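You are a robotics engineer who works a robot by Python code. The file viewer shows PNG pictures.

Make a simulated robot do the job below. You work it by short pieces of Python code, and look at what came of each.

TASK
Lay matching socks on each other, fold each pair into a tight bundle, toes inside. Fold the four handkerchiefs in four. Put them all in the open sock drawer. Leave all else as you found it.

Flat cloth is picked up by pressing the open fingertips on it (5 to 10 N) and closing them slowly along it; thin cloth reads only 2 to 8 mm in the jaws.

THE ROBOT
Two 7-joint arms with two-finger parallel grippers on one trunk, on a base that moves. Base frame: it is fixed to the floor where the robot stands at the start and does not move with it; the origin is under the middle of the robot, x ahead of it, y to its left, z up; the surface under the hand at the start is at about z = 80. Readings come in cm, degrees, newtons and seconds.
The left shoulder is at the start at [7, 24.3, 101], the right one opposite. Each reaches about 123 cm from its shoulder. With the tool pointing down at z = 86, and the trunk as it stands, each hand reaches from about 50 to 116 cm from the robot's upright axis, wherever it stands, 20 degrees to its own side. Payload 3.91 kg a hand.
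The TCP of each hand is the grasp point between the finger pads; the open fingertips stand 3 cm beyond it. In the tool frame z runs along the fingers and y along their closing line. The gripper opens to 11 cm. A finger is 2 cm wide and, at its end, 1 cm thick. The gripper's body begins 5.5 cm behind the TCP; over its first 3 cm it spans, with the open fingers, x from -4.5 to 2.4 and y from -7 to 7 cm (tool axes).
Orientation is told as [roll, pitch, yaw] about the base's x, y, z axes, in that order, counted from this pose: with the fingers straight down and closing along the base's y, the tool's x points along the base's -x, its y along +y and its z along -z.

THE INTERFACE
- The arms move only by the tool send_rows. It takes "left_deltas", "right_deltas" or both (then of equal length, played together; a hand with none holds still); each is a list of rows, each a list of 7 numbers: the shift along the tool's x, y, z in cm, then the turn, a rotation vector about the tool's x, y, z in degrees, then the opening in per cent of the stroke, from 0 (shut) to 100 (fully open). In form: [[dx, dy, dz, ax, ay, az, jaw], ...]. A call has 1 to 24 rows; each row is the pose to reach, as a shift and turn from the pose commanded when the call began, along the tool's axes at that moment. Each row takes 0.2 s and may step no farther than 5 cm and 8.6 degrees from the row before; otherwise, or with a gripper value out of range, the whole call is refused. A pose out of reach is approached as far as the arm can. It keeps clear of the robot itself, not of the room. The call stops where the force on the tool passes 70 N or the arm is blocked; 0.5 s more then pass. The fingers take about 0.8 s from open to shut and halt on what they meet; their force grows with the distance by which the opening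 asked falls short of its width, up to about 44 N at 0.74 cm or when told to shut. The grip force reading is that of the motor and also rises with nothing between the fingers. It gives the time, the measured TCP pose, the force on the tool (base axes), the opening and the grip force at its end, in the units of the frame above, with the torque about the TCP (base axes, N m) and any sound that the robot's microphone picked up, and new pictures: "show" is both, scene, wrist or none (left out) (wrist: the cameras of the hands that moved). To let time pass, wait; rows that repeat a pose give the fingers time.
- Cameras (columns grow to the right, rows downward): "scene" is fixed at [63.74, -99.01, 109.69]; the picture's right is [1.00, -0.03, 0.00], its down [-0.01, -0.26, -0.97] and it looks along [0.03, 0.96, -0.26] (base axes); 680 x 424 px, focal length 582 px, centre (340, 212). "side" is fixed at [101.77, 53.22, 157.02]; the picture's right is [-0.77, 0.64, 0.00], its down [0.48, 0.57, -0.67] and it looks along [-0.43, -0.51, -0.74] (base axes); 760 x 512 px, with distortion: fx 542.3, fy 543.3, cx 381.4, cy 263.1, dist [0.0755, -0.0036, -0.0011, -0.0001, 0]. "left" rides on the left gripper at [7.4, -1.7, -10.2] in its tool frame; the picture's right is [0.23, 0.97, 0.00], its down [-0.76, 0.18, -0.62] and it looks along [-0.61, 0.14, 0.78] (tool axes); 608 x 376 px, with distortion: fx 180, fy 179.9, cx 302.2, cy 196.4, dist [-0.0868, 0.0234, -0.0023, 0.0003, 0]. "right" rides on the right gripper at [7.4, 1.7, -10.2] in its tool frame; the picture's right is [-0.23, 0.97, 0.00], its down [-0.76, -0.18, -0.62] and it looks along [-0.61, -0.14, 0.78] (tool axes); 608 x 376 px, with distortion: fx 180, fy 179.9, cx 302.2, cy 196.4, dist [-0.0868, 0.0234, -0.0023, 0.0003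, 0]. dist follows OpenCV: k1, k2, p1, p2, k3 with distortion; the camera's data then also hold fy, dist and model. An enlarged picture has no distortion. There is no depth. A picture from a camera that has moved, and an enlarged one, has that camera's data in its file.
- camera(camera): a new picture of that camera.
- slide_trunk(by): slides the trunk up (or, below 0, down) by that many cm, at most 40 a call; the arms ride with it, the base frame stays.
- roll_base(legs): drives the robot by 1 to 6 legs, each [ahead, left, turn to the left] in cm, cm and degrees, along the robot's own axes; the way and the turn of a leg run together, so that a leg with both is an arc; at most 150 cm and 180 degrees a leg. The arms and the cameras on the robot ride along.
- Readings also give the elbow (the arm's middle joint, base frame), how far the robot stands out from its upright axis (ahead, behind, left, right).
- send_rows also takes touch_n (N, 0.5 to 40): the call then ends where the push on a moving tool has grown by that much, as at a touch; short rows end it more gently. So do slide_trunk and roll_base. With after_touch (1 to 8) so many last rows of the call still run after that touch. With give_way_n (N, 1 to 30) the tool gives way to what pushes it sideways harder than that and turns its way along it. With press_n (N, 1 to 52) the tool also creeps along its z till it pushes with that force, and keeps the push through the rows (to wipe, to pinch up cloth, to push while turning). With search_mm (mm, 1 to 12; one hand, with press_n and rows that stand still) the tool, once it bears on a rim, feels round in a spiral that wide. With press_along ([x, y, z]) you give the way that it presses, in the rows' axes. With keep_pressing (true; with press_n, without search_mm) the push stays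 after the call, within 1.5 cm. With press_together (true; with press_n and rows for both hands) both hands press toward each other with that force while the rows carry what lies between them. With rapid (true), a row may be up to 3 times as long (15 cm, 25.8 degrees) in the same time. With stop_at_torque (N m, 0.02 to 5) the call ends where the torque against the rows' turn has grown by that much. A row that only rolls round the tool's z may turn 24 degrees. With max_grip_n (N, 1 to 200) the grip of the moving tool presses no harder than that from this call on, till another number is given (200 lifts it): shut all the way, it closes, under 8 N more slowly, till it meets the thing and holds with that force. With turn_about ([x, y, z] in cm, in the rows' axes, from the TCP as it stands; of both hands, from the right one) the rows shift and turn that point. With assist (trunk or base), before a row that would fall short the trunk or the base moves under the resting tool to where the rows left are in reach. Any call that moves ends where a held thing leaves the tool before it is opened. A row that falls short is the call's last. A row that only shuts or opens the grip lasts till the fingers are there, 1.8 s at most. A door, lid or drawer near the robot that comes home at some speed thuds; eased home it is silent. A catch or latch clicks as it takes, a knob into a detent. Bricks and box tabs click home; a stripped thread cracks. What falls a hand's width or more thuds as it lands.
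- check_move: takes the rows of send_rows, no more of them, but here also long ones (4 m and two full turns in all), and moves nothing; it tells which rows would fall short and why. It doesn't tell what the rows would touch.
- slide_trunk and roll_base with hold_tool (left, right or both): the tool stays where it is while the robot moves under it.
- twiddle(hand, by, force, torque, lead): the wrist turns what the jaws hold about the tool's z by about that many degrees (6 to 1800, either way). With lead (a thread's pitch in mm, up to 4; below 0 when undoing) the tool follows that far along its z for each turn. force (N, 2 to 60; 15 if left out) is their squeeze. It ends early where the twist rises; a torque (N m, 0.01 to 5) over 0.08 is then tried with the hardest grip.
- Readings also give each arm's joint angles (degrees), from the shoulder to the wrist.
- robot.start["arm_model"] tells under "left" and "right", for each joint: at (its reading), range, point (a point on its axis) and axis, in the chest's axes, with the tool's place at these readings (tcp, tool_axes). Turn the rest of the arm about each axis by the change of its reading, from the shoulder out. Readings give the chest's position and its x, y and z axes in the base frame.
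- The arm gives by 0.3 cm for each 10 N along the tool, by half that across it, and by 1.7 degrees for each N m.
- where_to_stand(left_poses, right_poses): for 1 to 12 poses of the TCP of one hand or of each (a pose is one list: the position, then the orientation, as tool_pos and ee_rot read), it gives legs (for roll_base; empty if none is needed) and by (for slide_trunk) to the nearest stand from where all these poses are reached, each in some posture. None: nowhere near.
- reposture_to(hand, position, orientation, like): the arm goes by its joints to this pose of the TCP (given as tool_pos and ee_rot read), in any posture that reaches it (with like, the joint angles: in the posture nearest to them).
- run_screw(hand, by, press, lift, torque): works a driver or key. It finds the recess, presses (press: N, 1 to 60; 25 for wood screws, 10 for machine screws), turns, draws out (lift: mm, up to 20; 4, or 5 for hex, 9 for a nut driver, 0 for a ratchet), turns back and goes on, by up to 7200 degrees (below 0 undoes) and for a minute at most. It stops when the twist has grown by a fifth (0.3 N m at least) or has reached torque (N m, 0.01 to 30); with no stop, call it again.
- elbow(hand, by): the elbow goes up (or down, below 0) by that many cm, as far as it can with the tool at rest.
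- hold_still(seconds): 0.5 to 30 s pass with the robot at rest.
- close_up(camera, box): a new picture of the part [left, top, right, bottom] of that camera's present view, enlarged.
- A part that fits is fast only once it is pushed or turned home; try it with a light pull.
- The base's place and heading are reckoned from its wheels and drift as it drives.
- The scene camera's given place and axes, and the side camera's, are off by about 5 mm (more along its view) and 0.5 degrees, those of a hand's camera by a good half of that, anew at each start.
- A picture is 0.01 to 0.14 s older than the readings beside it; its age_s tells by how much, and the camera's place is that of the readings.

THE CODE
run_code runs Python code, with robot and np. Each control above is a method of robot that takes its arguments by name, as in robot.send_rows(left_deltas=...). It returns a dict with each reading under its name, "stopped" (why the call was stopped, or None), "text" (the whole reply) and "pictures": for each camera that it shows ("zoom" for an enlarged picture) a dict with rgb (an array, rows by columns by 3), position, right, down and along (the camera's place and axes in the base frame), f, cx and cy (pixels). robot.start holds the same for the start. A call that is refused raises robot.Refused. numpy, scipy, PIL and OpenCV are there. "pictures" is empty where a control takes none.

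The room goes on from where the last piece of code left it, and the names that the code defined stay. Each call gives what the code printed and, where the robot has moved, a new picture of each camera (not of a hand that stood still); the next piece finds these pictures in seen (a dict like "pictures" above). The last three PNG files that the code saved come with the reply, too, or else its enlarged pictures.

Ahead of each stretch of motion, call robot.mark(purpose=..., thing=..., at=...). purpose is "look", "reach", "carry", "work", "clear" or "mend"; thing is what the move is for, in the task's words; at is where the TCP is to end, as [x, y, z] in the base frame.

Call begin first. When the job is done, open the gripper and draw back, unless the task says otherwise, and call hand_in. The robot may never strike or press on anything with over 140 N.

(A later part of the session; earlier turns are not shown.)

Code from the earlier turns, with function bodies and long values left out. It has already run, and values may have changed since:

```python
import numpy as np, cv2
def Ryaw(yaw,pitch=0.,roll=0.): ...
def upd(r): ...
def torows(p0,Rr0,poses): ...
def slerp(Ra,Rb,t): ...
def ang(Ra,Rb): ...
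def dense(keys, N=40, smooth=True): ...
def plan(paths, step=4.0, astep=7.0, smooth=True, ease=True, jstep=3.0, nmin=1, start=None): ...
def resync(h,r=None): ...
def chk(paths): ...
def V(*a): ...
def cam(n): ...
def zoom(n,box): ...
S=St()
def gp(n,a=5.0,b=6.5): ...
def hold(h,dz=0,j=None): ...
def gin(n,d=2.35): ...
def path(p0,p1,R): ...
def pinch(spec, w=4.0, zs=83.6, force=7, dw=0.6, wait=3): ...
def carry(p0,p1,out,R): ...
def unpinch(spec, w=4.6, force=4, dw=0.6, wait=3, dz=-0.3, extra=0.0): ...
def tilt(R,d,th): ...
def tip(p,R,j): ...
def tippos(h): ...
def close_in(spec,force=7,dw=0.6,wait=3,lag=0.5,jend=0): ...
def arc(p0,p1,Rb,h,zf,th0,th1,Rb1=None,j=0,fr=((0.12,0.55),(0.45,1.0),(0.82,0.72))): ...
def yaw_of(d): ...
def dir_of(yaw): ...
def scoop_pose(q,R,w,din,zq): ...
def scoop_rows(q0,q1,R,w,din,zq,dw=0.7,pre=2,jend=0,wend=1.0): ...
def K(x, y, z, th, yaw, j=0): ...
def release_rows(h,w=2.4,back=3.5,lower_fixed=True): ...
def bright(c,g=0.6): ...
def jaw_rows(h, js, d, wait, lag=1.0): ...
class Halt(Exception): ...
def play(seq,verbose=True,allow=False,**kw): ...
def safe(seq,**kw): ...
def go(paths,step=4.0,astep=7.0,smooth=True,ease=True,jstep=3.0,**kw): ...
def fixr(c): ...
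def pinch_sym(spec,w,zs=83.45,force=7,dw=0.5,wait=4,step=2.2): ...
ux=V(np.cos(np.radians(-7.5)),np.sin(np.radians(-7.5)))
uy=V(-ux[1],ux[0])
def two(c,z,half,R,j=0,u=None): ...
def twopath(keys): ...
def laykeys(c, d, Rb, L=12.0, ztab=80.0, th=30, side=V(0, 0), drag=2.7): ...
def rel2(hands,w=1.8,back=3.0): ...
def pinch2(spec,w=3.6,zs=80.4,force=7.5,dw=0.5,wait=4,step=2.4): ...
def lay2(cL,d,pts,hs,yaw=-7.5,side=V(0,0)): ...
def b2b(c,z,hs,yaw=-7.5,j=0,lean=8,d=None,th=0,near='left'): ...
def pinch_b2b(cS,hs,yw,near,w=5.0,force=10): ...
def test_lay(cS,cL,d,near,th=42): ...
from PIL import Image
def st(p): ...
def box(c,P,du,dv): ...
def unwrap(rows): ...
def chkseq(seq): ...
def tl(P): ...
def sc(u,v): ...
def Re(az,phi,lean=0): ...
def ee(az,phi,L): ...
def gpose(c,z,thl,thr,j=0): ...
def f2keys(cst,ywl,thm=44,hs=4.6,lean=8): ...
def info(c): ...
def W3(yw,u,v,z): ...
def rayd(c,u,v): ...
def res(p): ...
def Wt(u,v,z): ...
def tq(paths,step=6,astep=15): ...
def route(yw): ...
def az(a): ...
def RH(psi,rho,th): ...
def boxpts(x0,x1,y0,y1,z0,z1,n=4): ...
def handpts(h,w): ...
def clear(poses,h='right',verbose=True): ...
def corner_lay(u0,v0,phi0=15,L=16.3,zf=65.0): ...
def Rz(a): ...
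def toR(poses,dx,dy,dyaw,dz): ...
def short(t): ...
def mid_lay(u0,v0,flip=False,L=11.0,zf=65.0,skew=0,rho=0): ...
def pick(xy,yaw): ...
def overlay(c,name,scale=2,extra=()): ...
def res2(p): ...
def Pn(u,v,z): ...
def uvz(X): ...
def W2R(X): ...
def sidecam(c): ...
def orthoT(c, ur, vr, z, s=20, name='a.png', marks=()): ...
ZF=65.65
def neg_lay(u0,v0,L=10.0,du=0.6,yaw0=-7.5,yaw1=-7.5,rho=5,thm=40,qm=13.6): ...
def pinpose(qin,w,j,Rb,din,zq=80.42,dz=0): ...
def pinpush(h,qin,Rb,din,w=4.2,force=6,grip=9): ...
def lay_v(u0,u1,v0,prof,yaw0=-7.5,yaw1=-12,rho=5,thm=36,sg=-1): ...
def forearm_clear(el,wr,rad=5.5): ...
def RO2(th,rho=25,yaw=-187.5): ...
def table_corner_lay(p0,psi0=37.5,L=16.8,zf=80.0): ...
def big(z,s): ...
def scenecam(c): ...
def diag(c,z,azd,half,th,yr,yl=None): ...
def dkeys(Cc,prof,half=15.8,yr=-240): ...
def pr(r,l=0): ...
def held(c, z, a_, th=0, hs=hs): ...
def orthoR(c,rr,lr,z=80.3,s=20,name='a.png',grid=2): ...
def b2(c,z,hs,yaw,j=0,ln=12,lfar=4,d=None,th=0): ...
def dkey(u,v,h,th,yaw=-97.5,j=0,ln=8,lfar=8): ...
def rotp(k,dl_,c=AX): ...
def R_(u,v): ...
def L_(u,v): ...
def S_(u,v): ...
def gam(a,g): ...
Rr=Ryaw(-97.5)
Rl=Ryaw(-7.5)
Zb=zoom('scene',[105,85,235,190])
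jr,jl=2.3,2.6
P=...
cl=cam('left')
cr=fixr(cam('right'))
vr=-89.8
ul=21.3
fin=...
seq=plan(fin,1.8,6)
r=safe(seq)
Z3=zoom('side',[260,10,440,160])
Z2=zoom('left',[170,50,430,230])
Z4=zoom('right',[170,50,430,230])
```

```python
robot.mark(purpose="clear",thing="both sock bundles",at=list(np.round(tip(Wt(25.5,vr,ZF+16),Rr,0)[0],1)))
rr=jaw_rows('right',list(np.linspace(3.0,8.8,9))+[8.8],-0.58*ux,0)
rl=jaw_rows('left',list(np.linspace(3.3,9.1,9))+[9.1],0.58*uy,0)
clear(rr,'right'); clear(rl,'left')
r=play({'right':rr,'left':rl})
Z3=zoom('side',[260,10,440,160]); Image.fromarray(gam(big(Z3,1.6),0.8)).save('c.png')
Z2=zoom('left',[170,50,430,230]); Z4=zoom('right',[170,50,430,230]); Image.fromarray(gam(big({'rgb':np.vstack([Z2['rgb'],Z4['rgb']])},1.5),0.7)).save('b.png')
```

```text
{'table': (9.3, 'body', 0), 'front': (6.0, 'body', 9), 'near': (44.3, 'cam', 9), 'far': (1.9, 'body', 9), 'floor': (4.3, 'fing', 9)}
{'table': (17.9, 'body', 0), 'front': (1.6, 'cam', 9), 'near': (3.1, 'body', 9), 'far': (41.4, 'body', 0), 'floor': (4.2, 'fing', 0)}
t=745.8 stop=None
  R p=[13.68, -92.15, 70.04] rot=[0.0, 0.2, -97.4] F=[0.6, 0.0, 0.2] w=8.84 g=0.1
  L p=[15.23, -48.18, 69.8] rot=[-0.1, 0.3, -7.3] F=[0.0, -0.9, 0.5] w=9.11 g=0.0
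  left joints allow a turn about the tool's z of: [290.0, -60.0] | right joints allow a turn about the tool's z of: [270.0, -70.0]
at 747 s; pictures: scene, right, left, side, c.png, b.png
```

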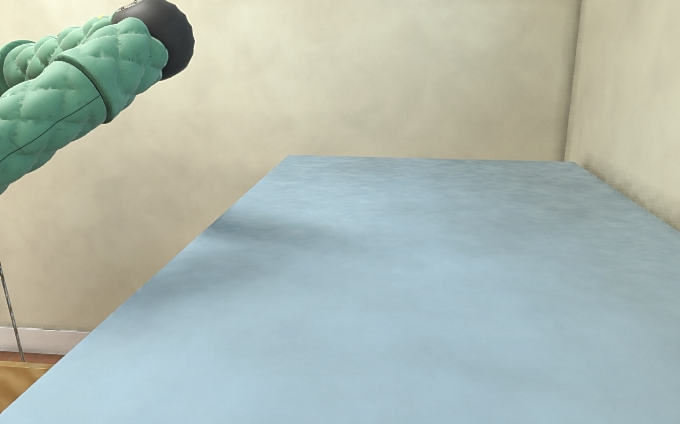

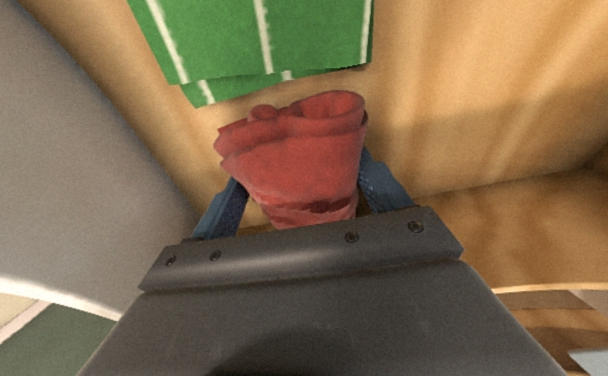

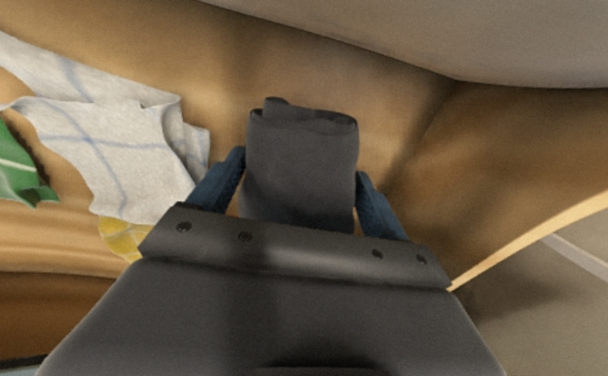

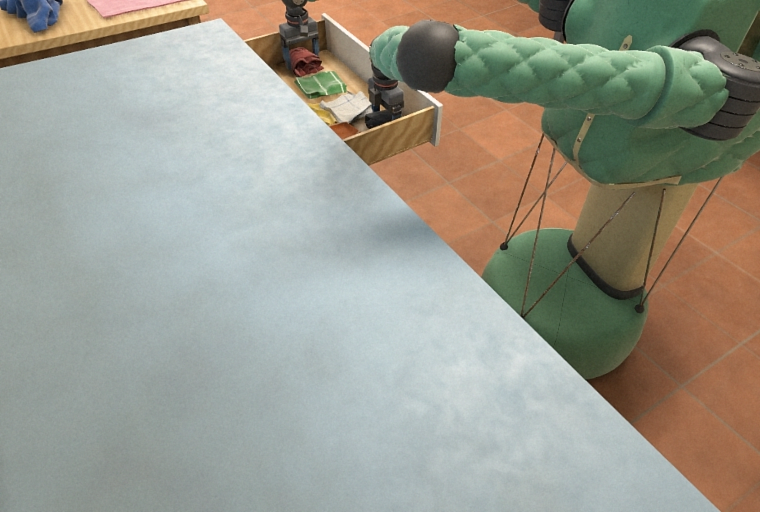

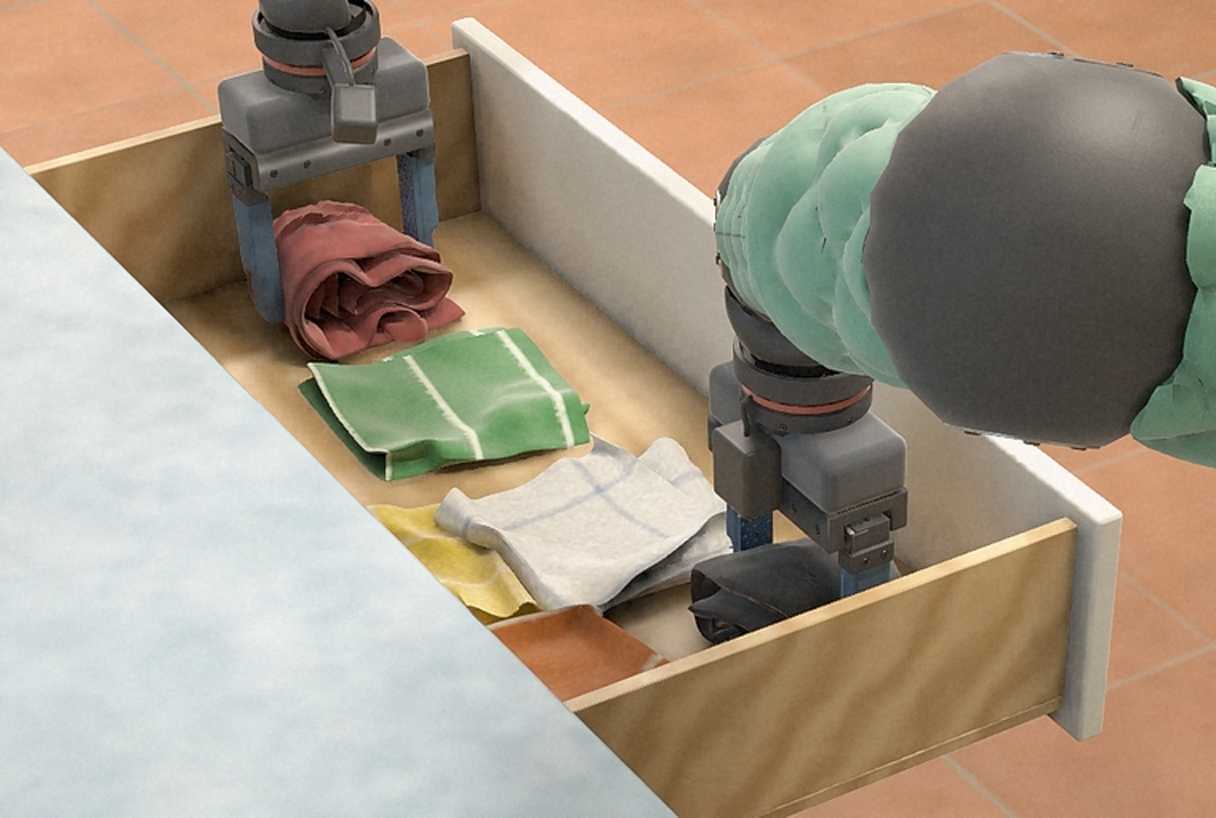

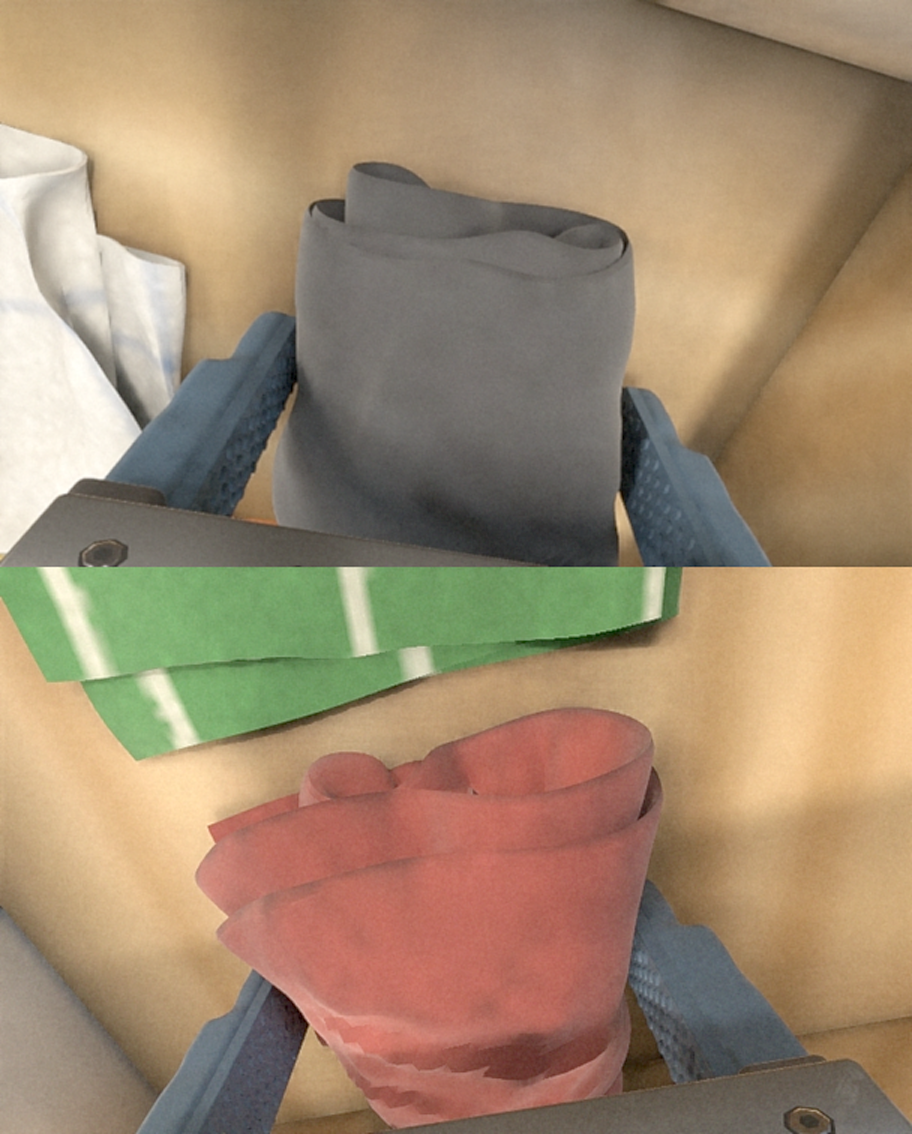

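```python
P={'right':[hold('right',0.4,10.2),hold('right',4,10.6),hold('right',10,10.6),tip(Wt(27,-84,ZF+22),Rr,11)],
   'left':[hold('left',0.4,10.3),hold('left',4,10.6),hold('left',10,10.6),tip(Wt(24,-46,ZF+22),Rl,11)]}
seq=plan(P,2.0,6,jstep=0.8)
for h in seq: clear(seq[h],h)
r=safe(seq); print(r['left_elbow'],r['right_elbow'])
Z3=zoom('side',[260,25,440,160]); Image.fromarray(gam(big(Z3,1.8),0.8)).save('c.png')
Z2=zoom('left',[110,40,430,230]); Z4=fixr(zoom('right',[150,0,470,200])); Image.fromarray(gam(big(Z2,2),0.7)).save('a.png'); Image.fromarray(gam(big(Z4,2),0.85)).save('b.png')
```

```text
{'table': (11.2, 'fing', 7), 'front': (6.0, 'fing', 4), 'near': (44.3, 'cam', 1), 'far': (1.9, 'body', 0), 'floor': (4.3, 'fing', 0)}
{'table': (17.9, 'body', 0), 'front': (1.6, 'cam', 0), 'near': (3.1, 'body', 0), 'far': (43.2, 'body', 0), 'floor': (4.2, 'fing', 0)}
t=753.7 stop=None
  R p=[15.91, -86.56, 90.73] rot=[-0.1, 0.0, -97.4] F=[0.3, 0.2, -0.3] w=10.74 g=0.0
  L p=[17.94, -48.6, 90.62] rot=[0.0, 0.1, -7.4] F=[0.1, -0.8, 0.2] w=11.0 g=0.1
  left joints allow a turn about the tool's z of: [280.0, -70.0] | right joints allow a turn about the tool's z of: [260.0, -80.0]
[37.6, -3.1, 121.3] [-32.6, -74.7, 101.7]
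at 754 s; pictures: scene, right, left, side, c.png, a.png, b.png
```

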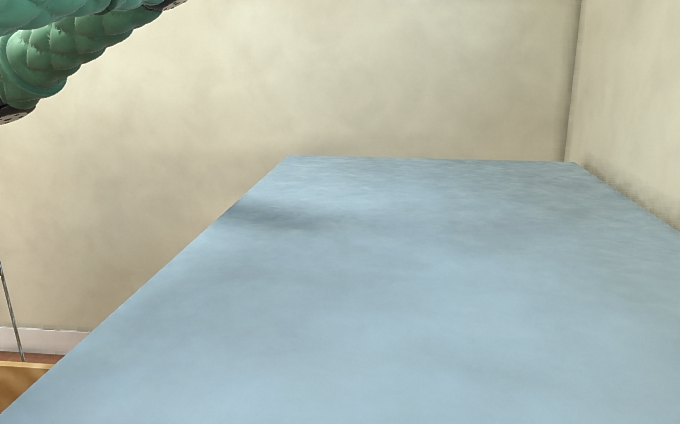

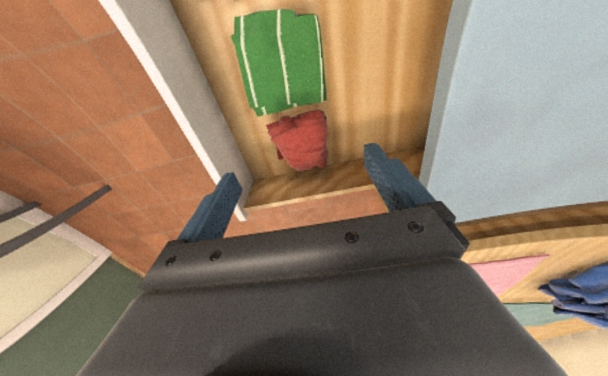

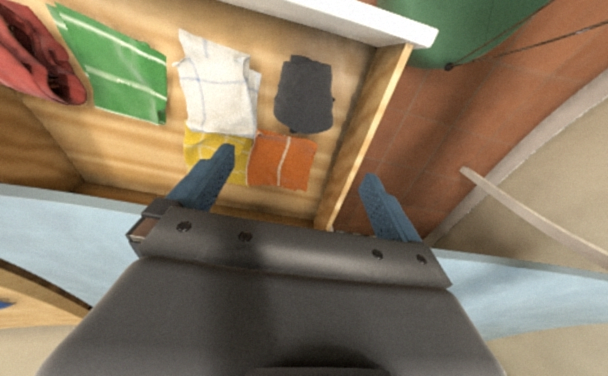

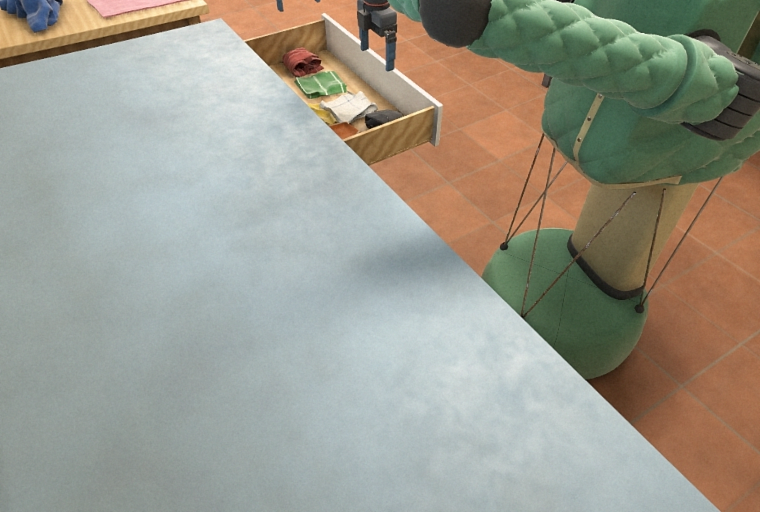

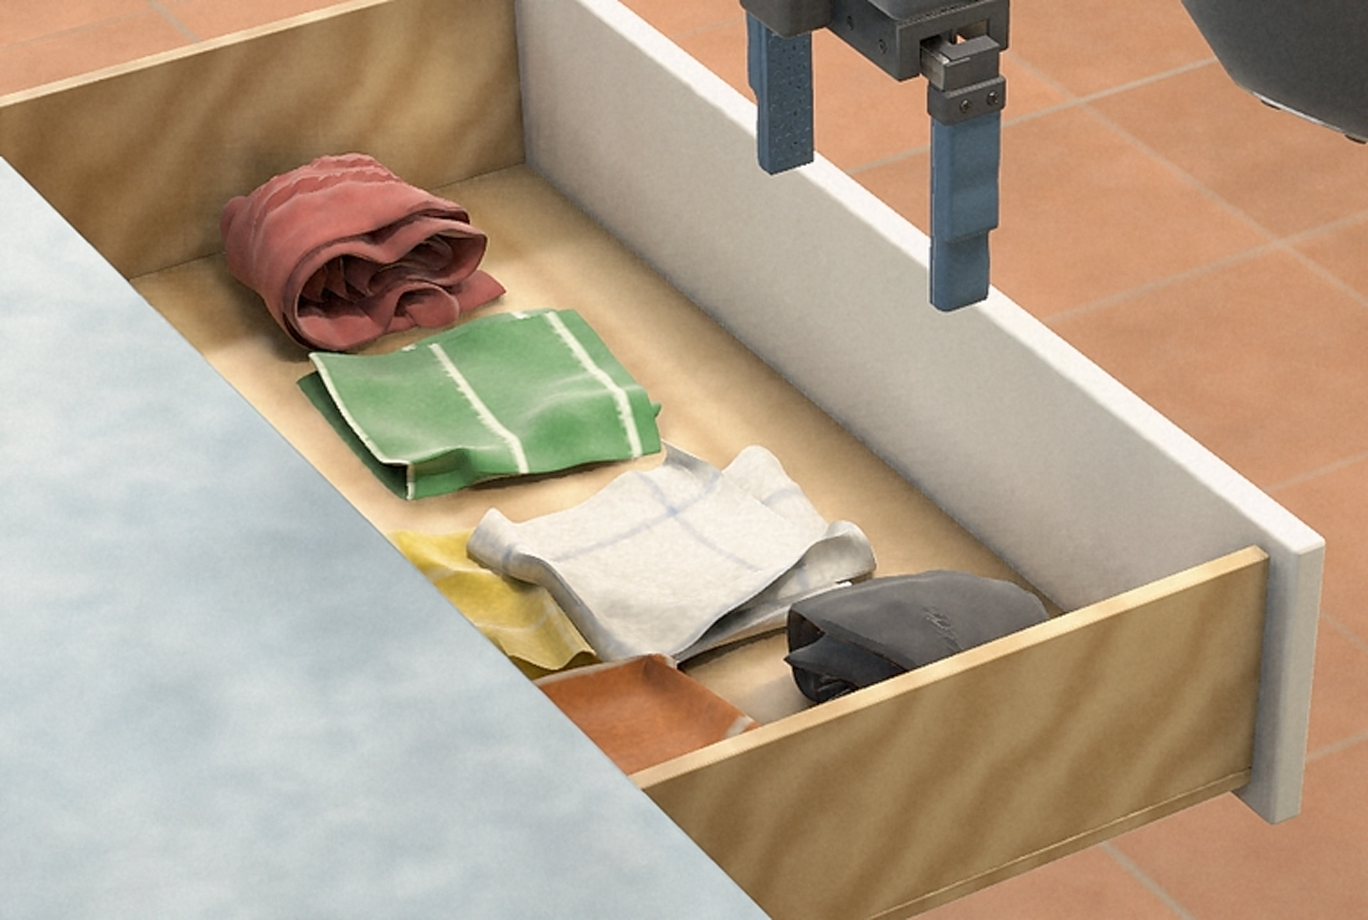

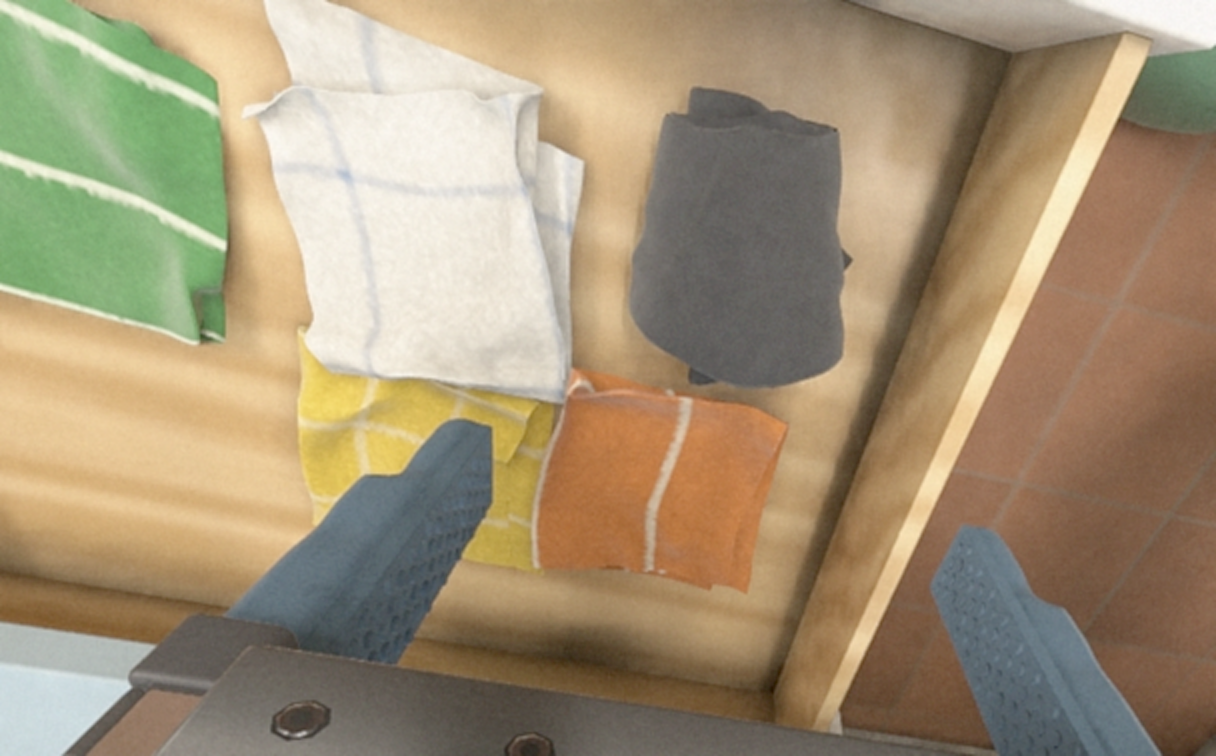

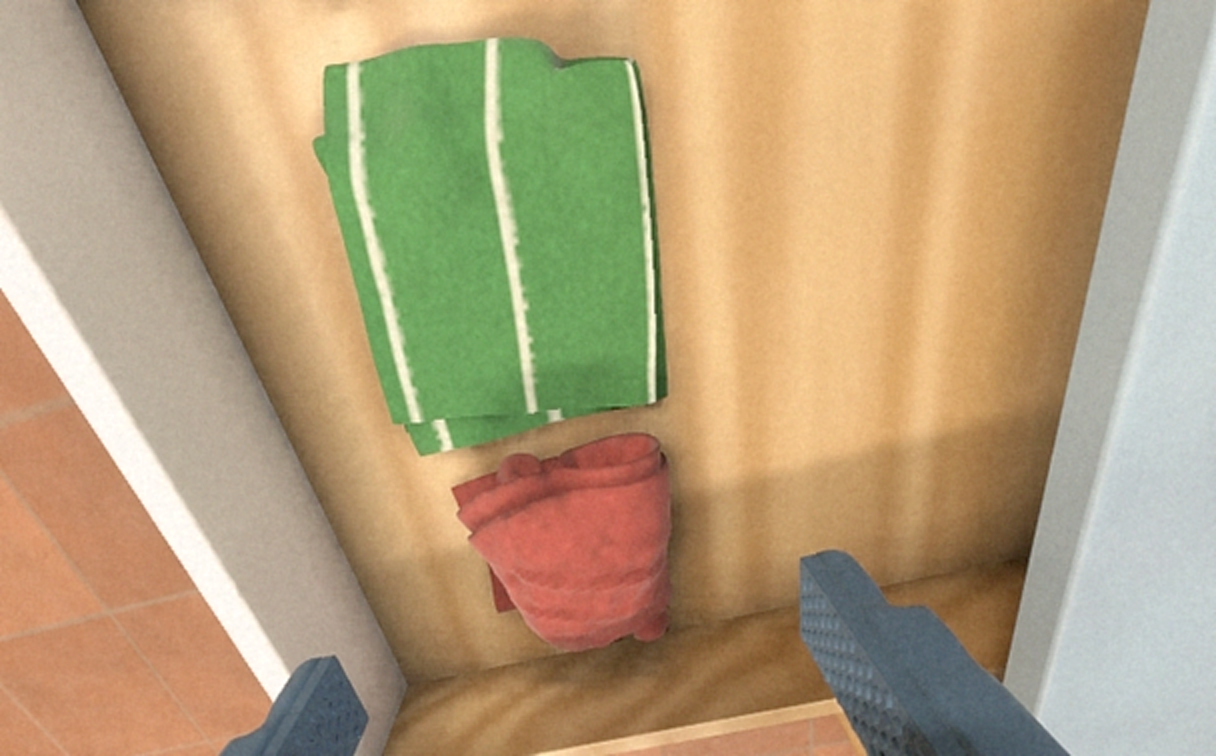

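```python
cl=cam('left')
Za=zoom('left',[160,15,270,105]); Image.fromarray(big(Za,2)).save('a.png')
Zc2=zoom('side',[318,86,382,128]); Image.fromarray(big(Zc2,1.6)).save('b.png')
Zw=zoom('left',[120,10,360,200]); orthoT(Zw,(12,46),(-72,-36),ZF+0.6,s=26,name='c.png')
```

```text
at 754 s; pictures: a.png, b.png, c.png
```

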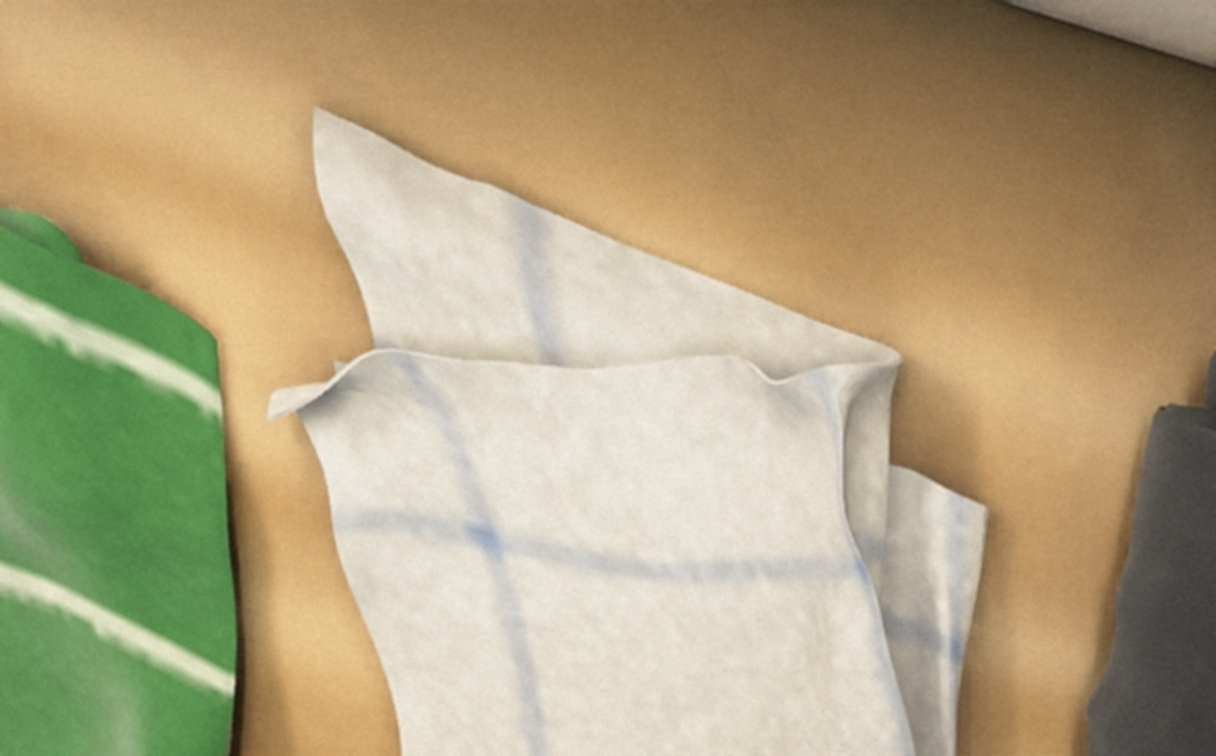

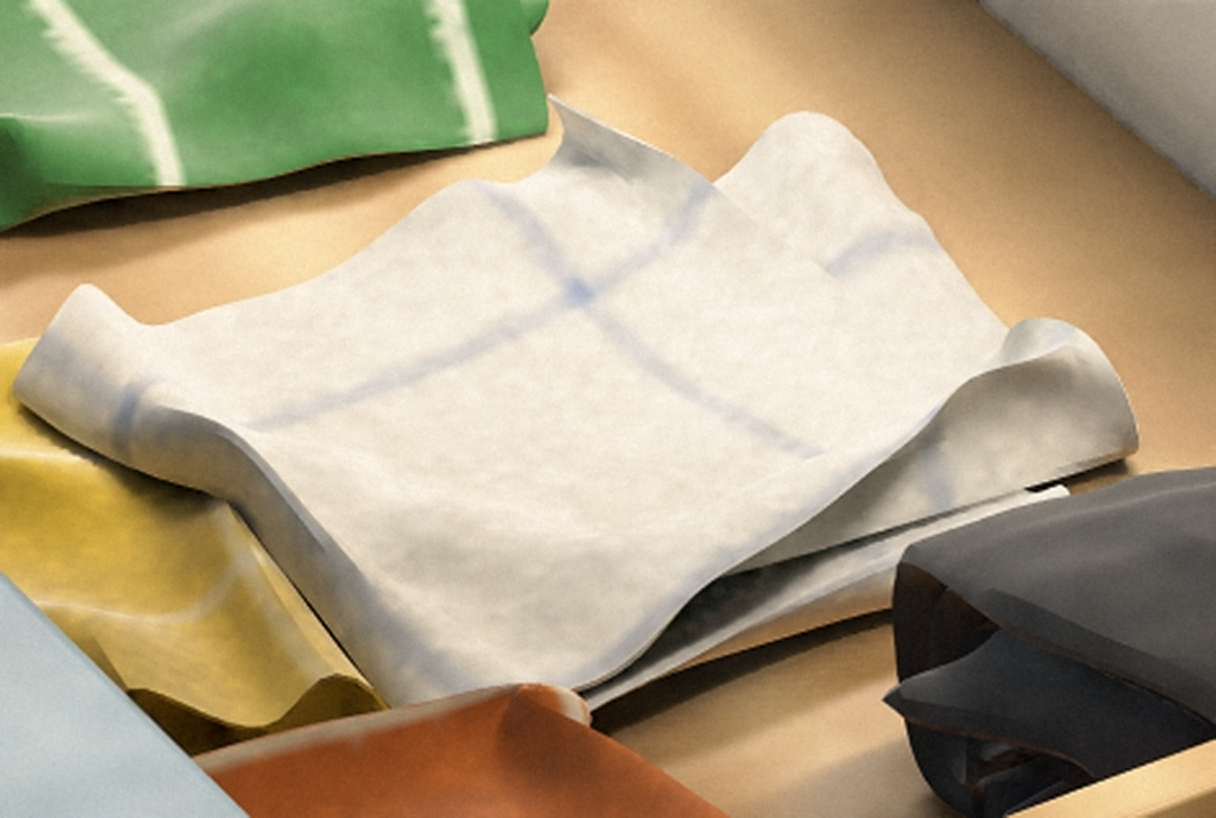

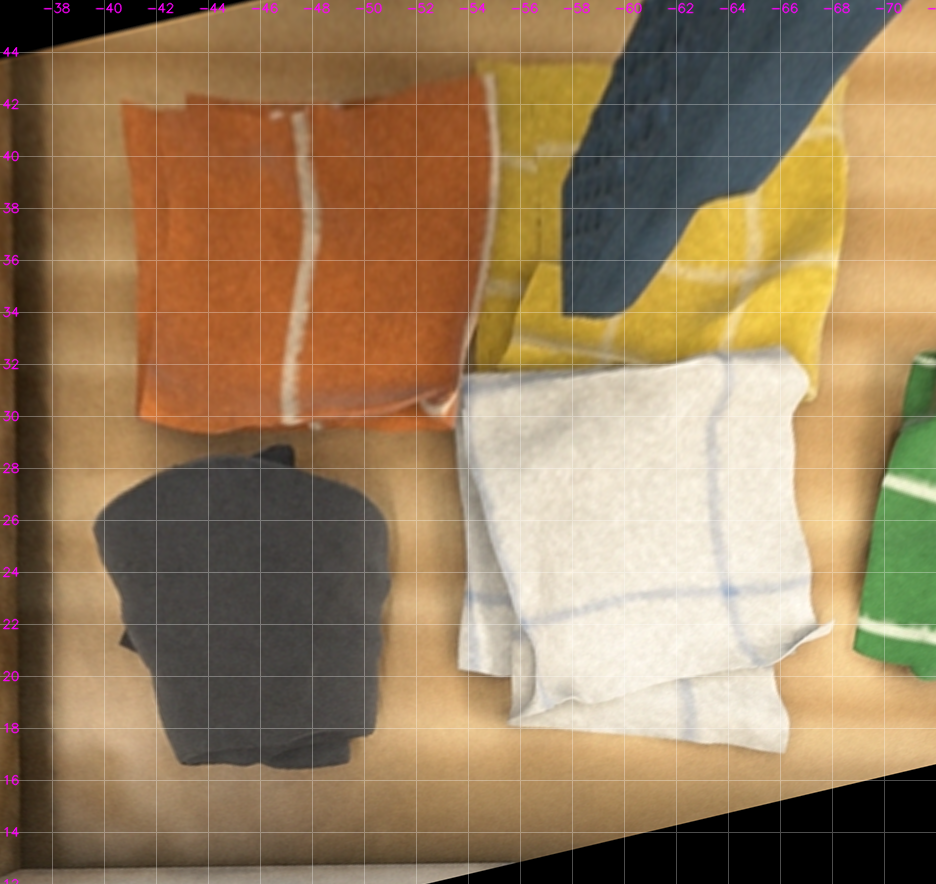

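```python
P={'right':[tip(V(17,-78,96),Ryaw(-100),11),tip(V(20,-64,102),Ryaw(-105),11)],
   'left':[tip(V(23,-38,96),Ryaw(-12),11),tip(V(34,-18,102),Ryaw(-20),11)]}
robot.mark(purpose="clear",thing="sock drawer",at=list(np.round(P['right'][-1][0],1)))
r=go(P,step=3.6)
s0=robot.start['pictures']['side']['rgb']; s1=cam('side')['rgb']; c0_=robot.start['pictures']['scene']['rgb']; c1_=cam('scene')['rgb']
Image.fromarray(np.hstack([s0,s1])).save('a.png'); Image.fromarray(np.hstack([c0_,c1_])).save('b.png')
Z3=zoom('side',[240,10,450,170]); Image.fromarray(gam(big(Z3,1.7),0.85)).save('c.png')
```

```text
t=756.6 stop=None
  R p=[20.12, -63.77, 105.07] rot=[-0.1, 0.1, -105.1] F=[0.4, 0.2, 0.0] w=10.74 g=0.2
  L p=[34.08, -17.85, 104.93] rot=[-0.3, -0.1, -20.1] F=[0.0, -0.9, 0.4] w=11.0 g=0.0
  left joints allow a turn about the tool's z of: [260.0, -130.0] | right joints allow a turn about the tool's z of: [220.0, -110.0]
at 757 s; pictures: scene, right, left, side, a.png, b.png, c.png
```

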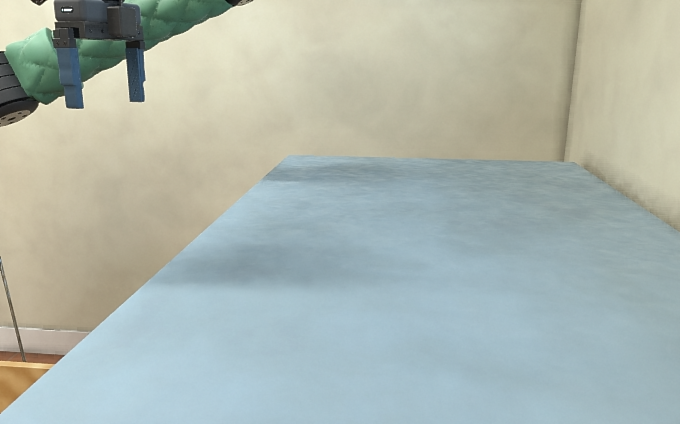

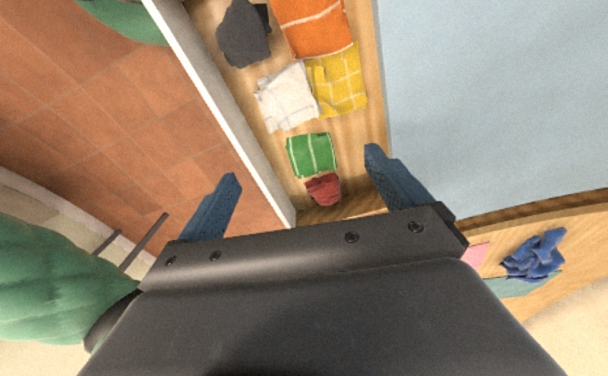

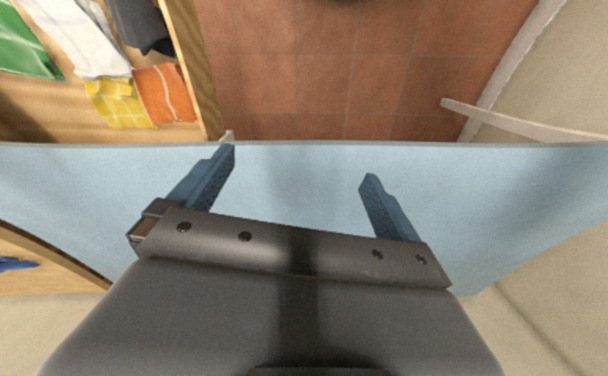

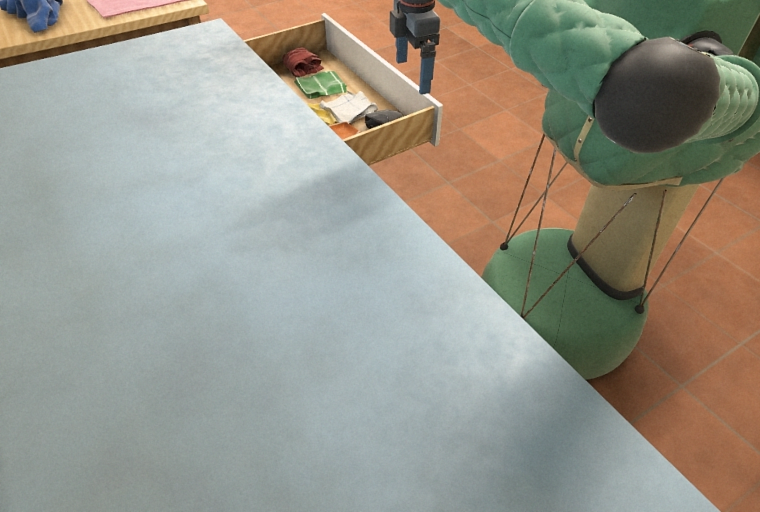

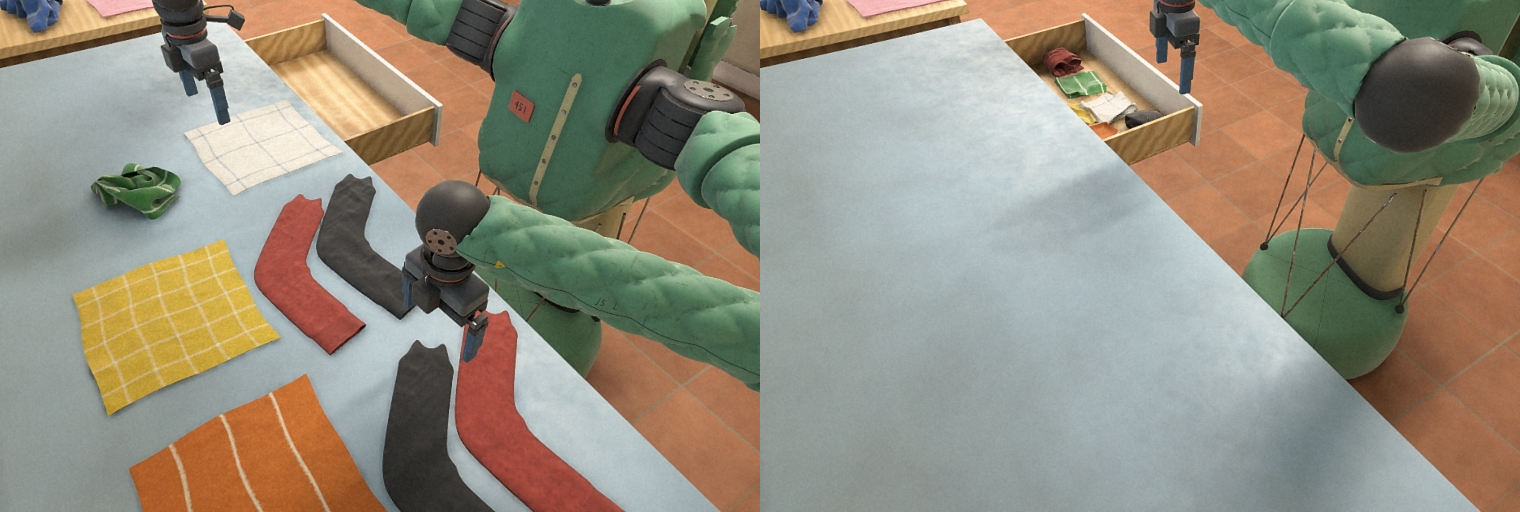

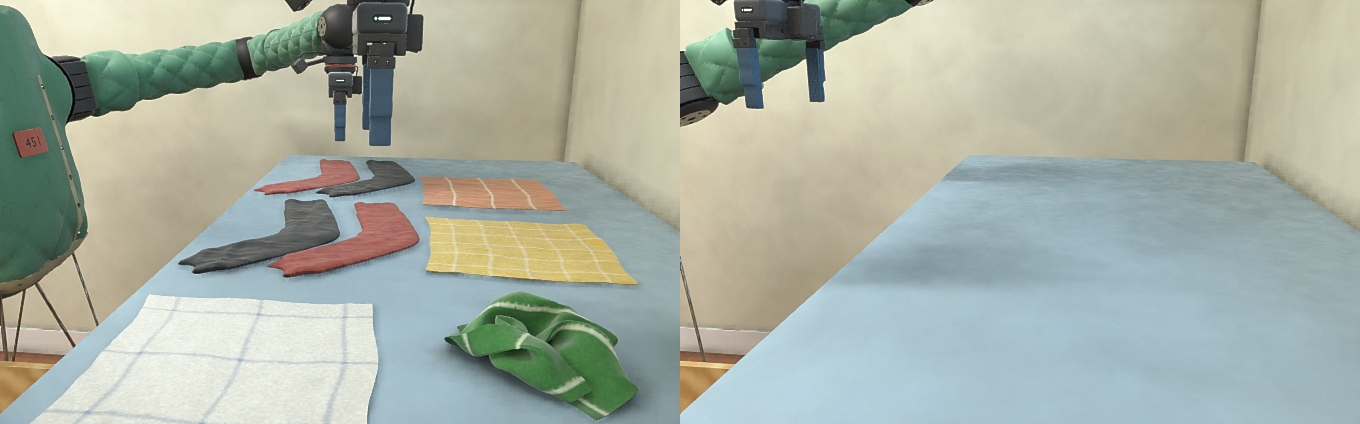

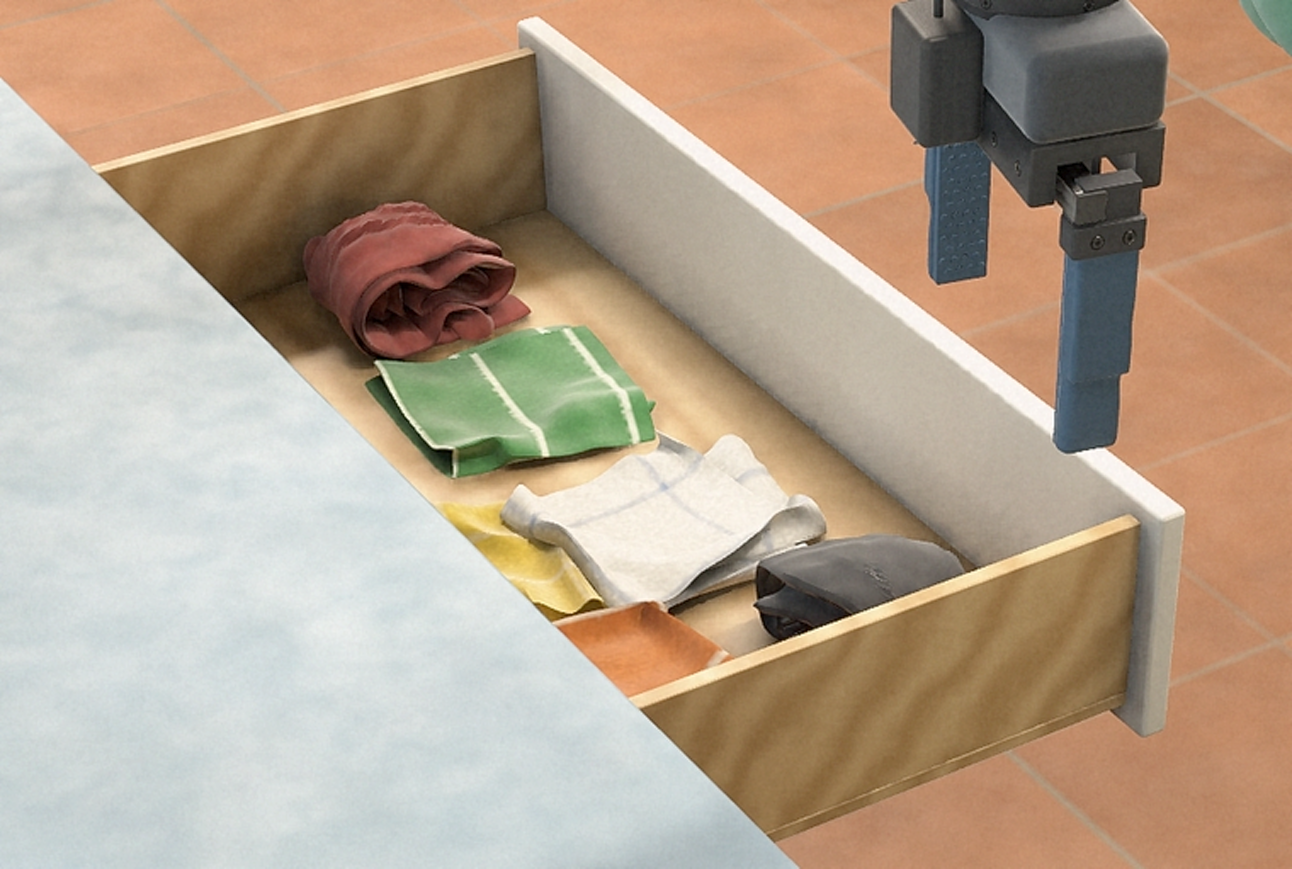

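Request:
hand_in()

```text
Handed in.
```

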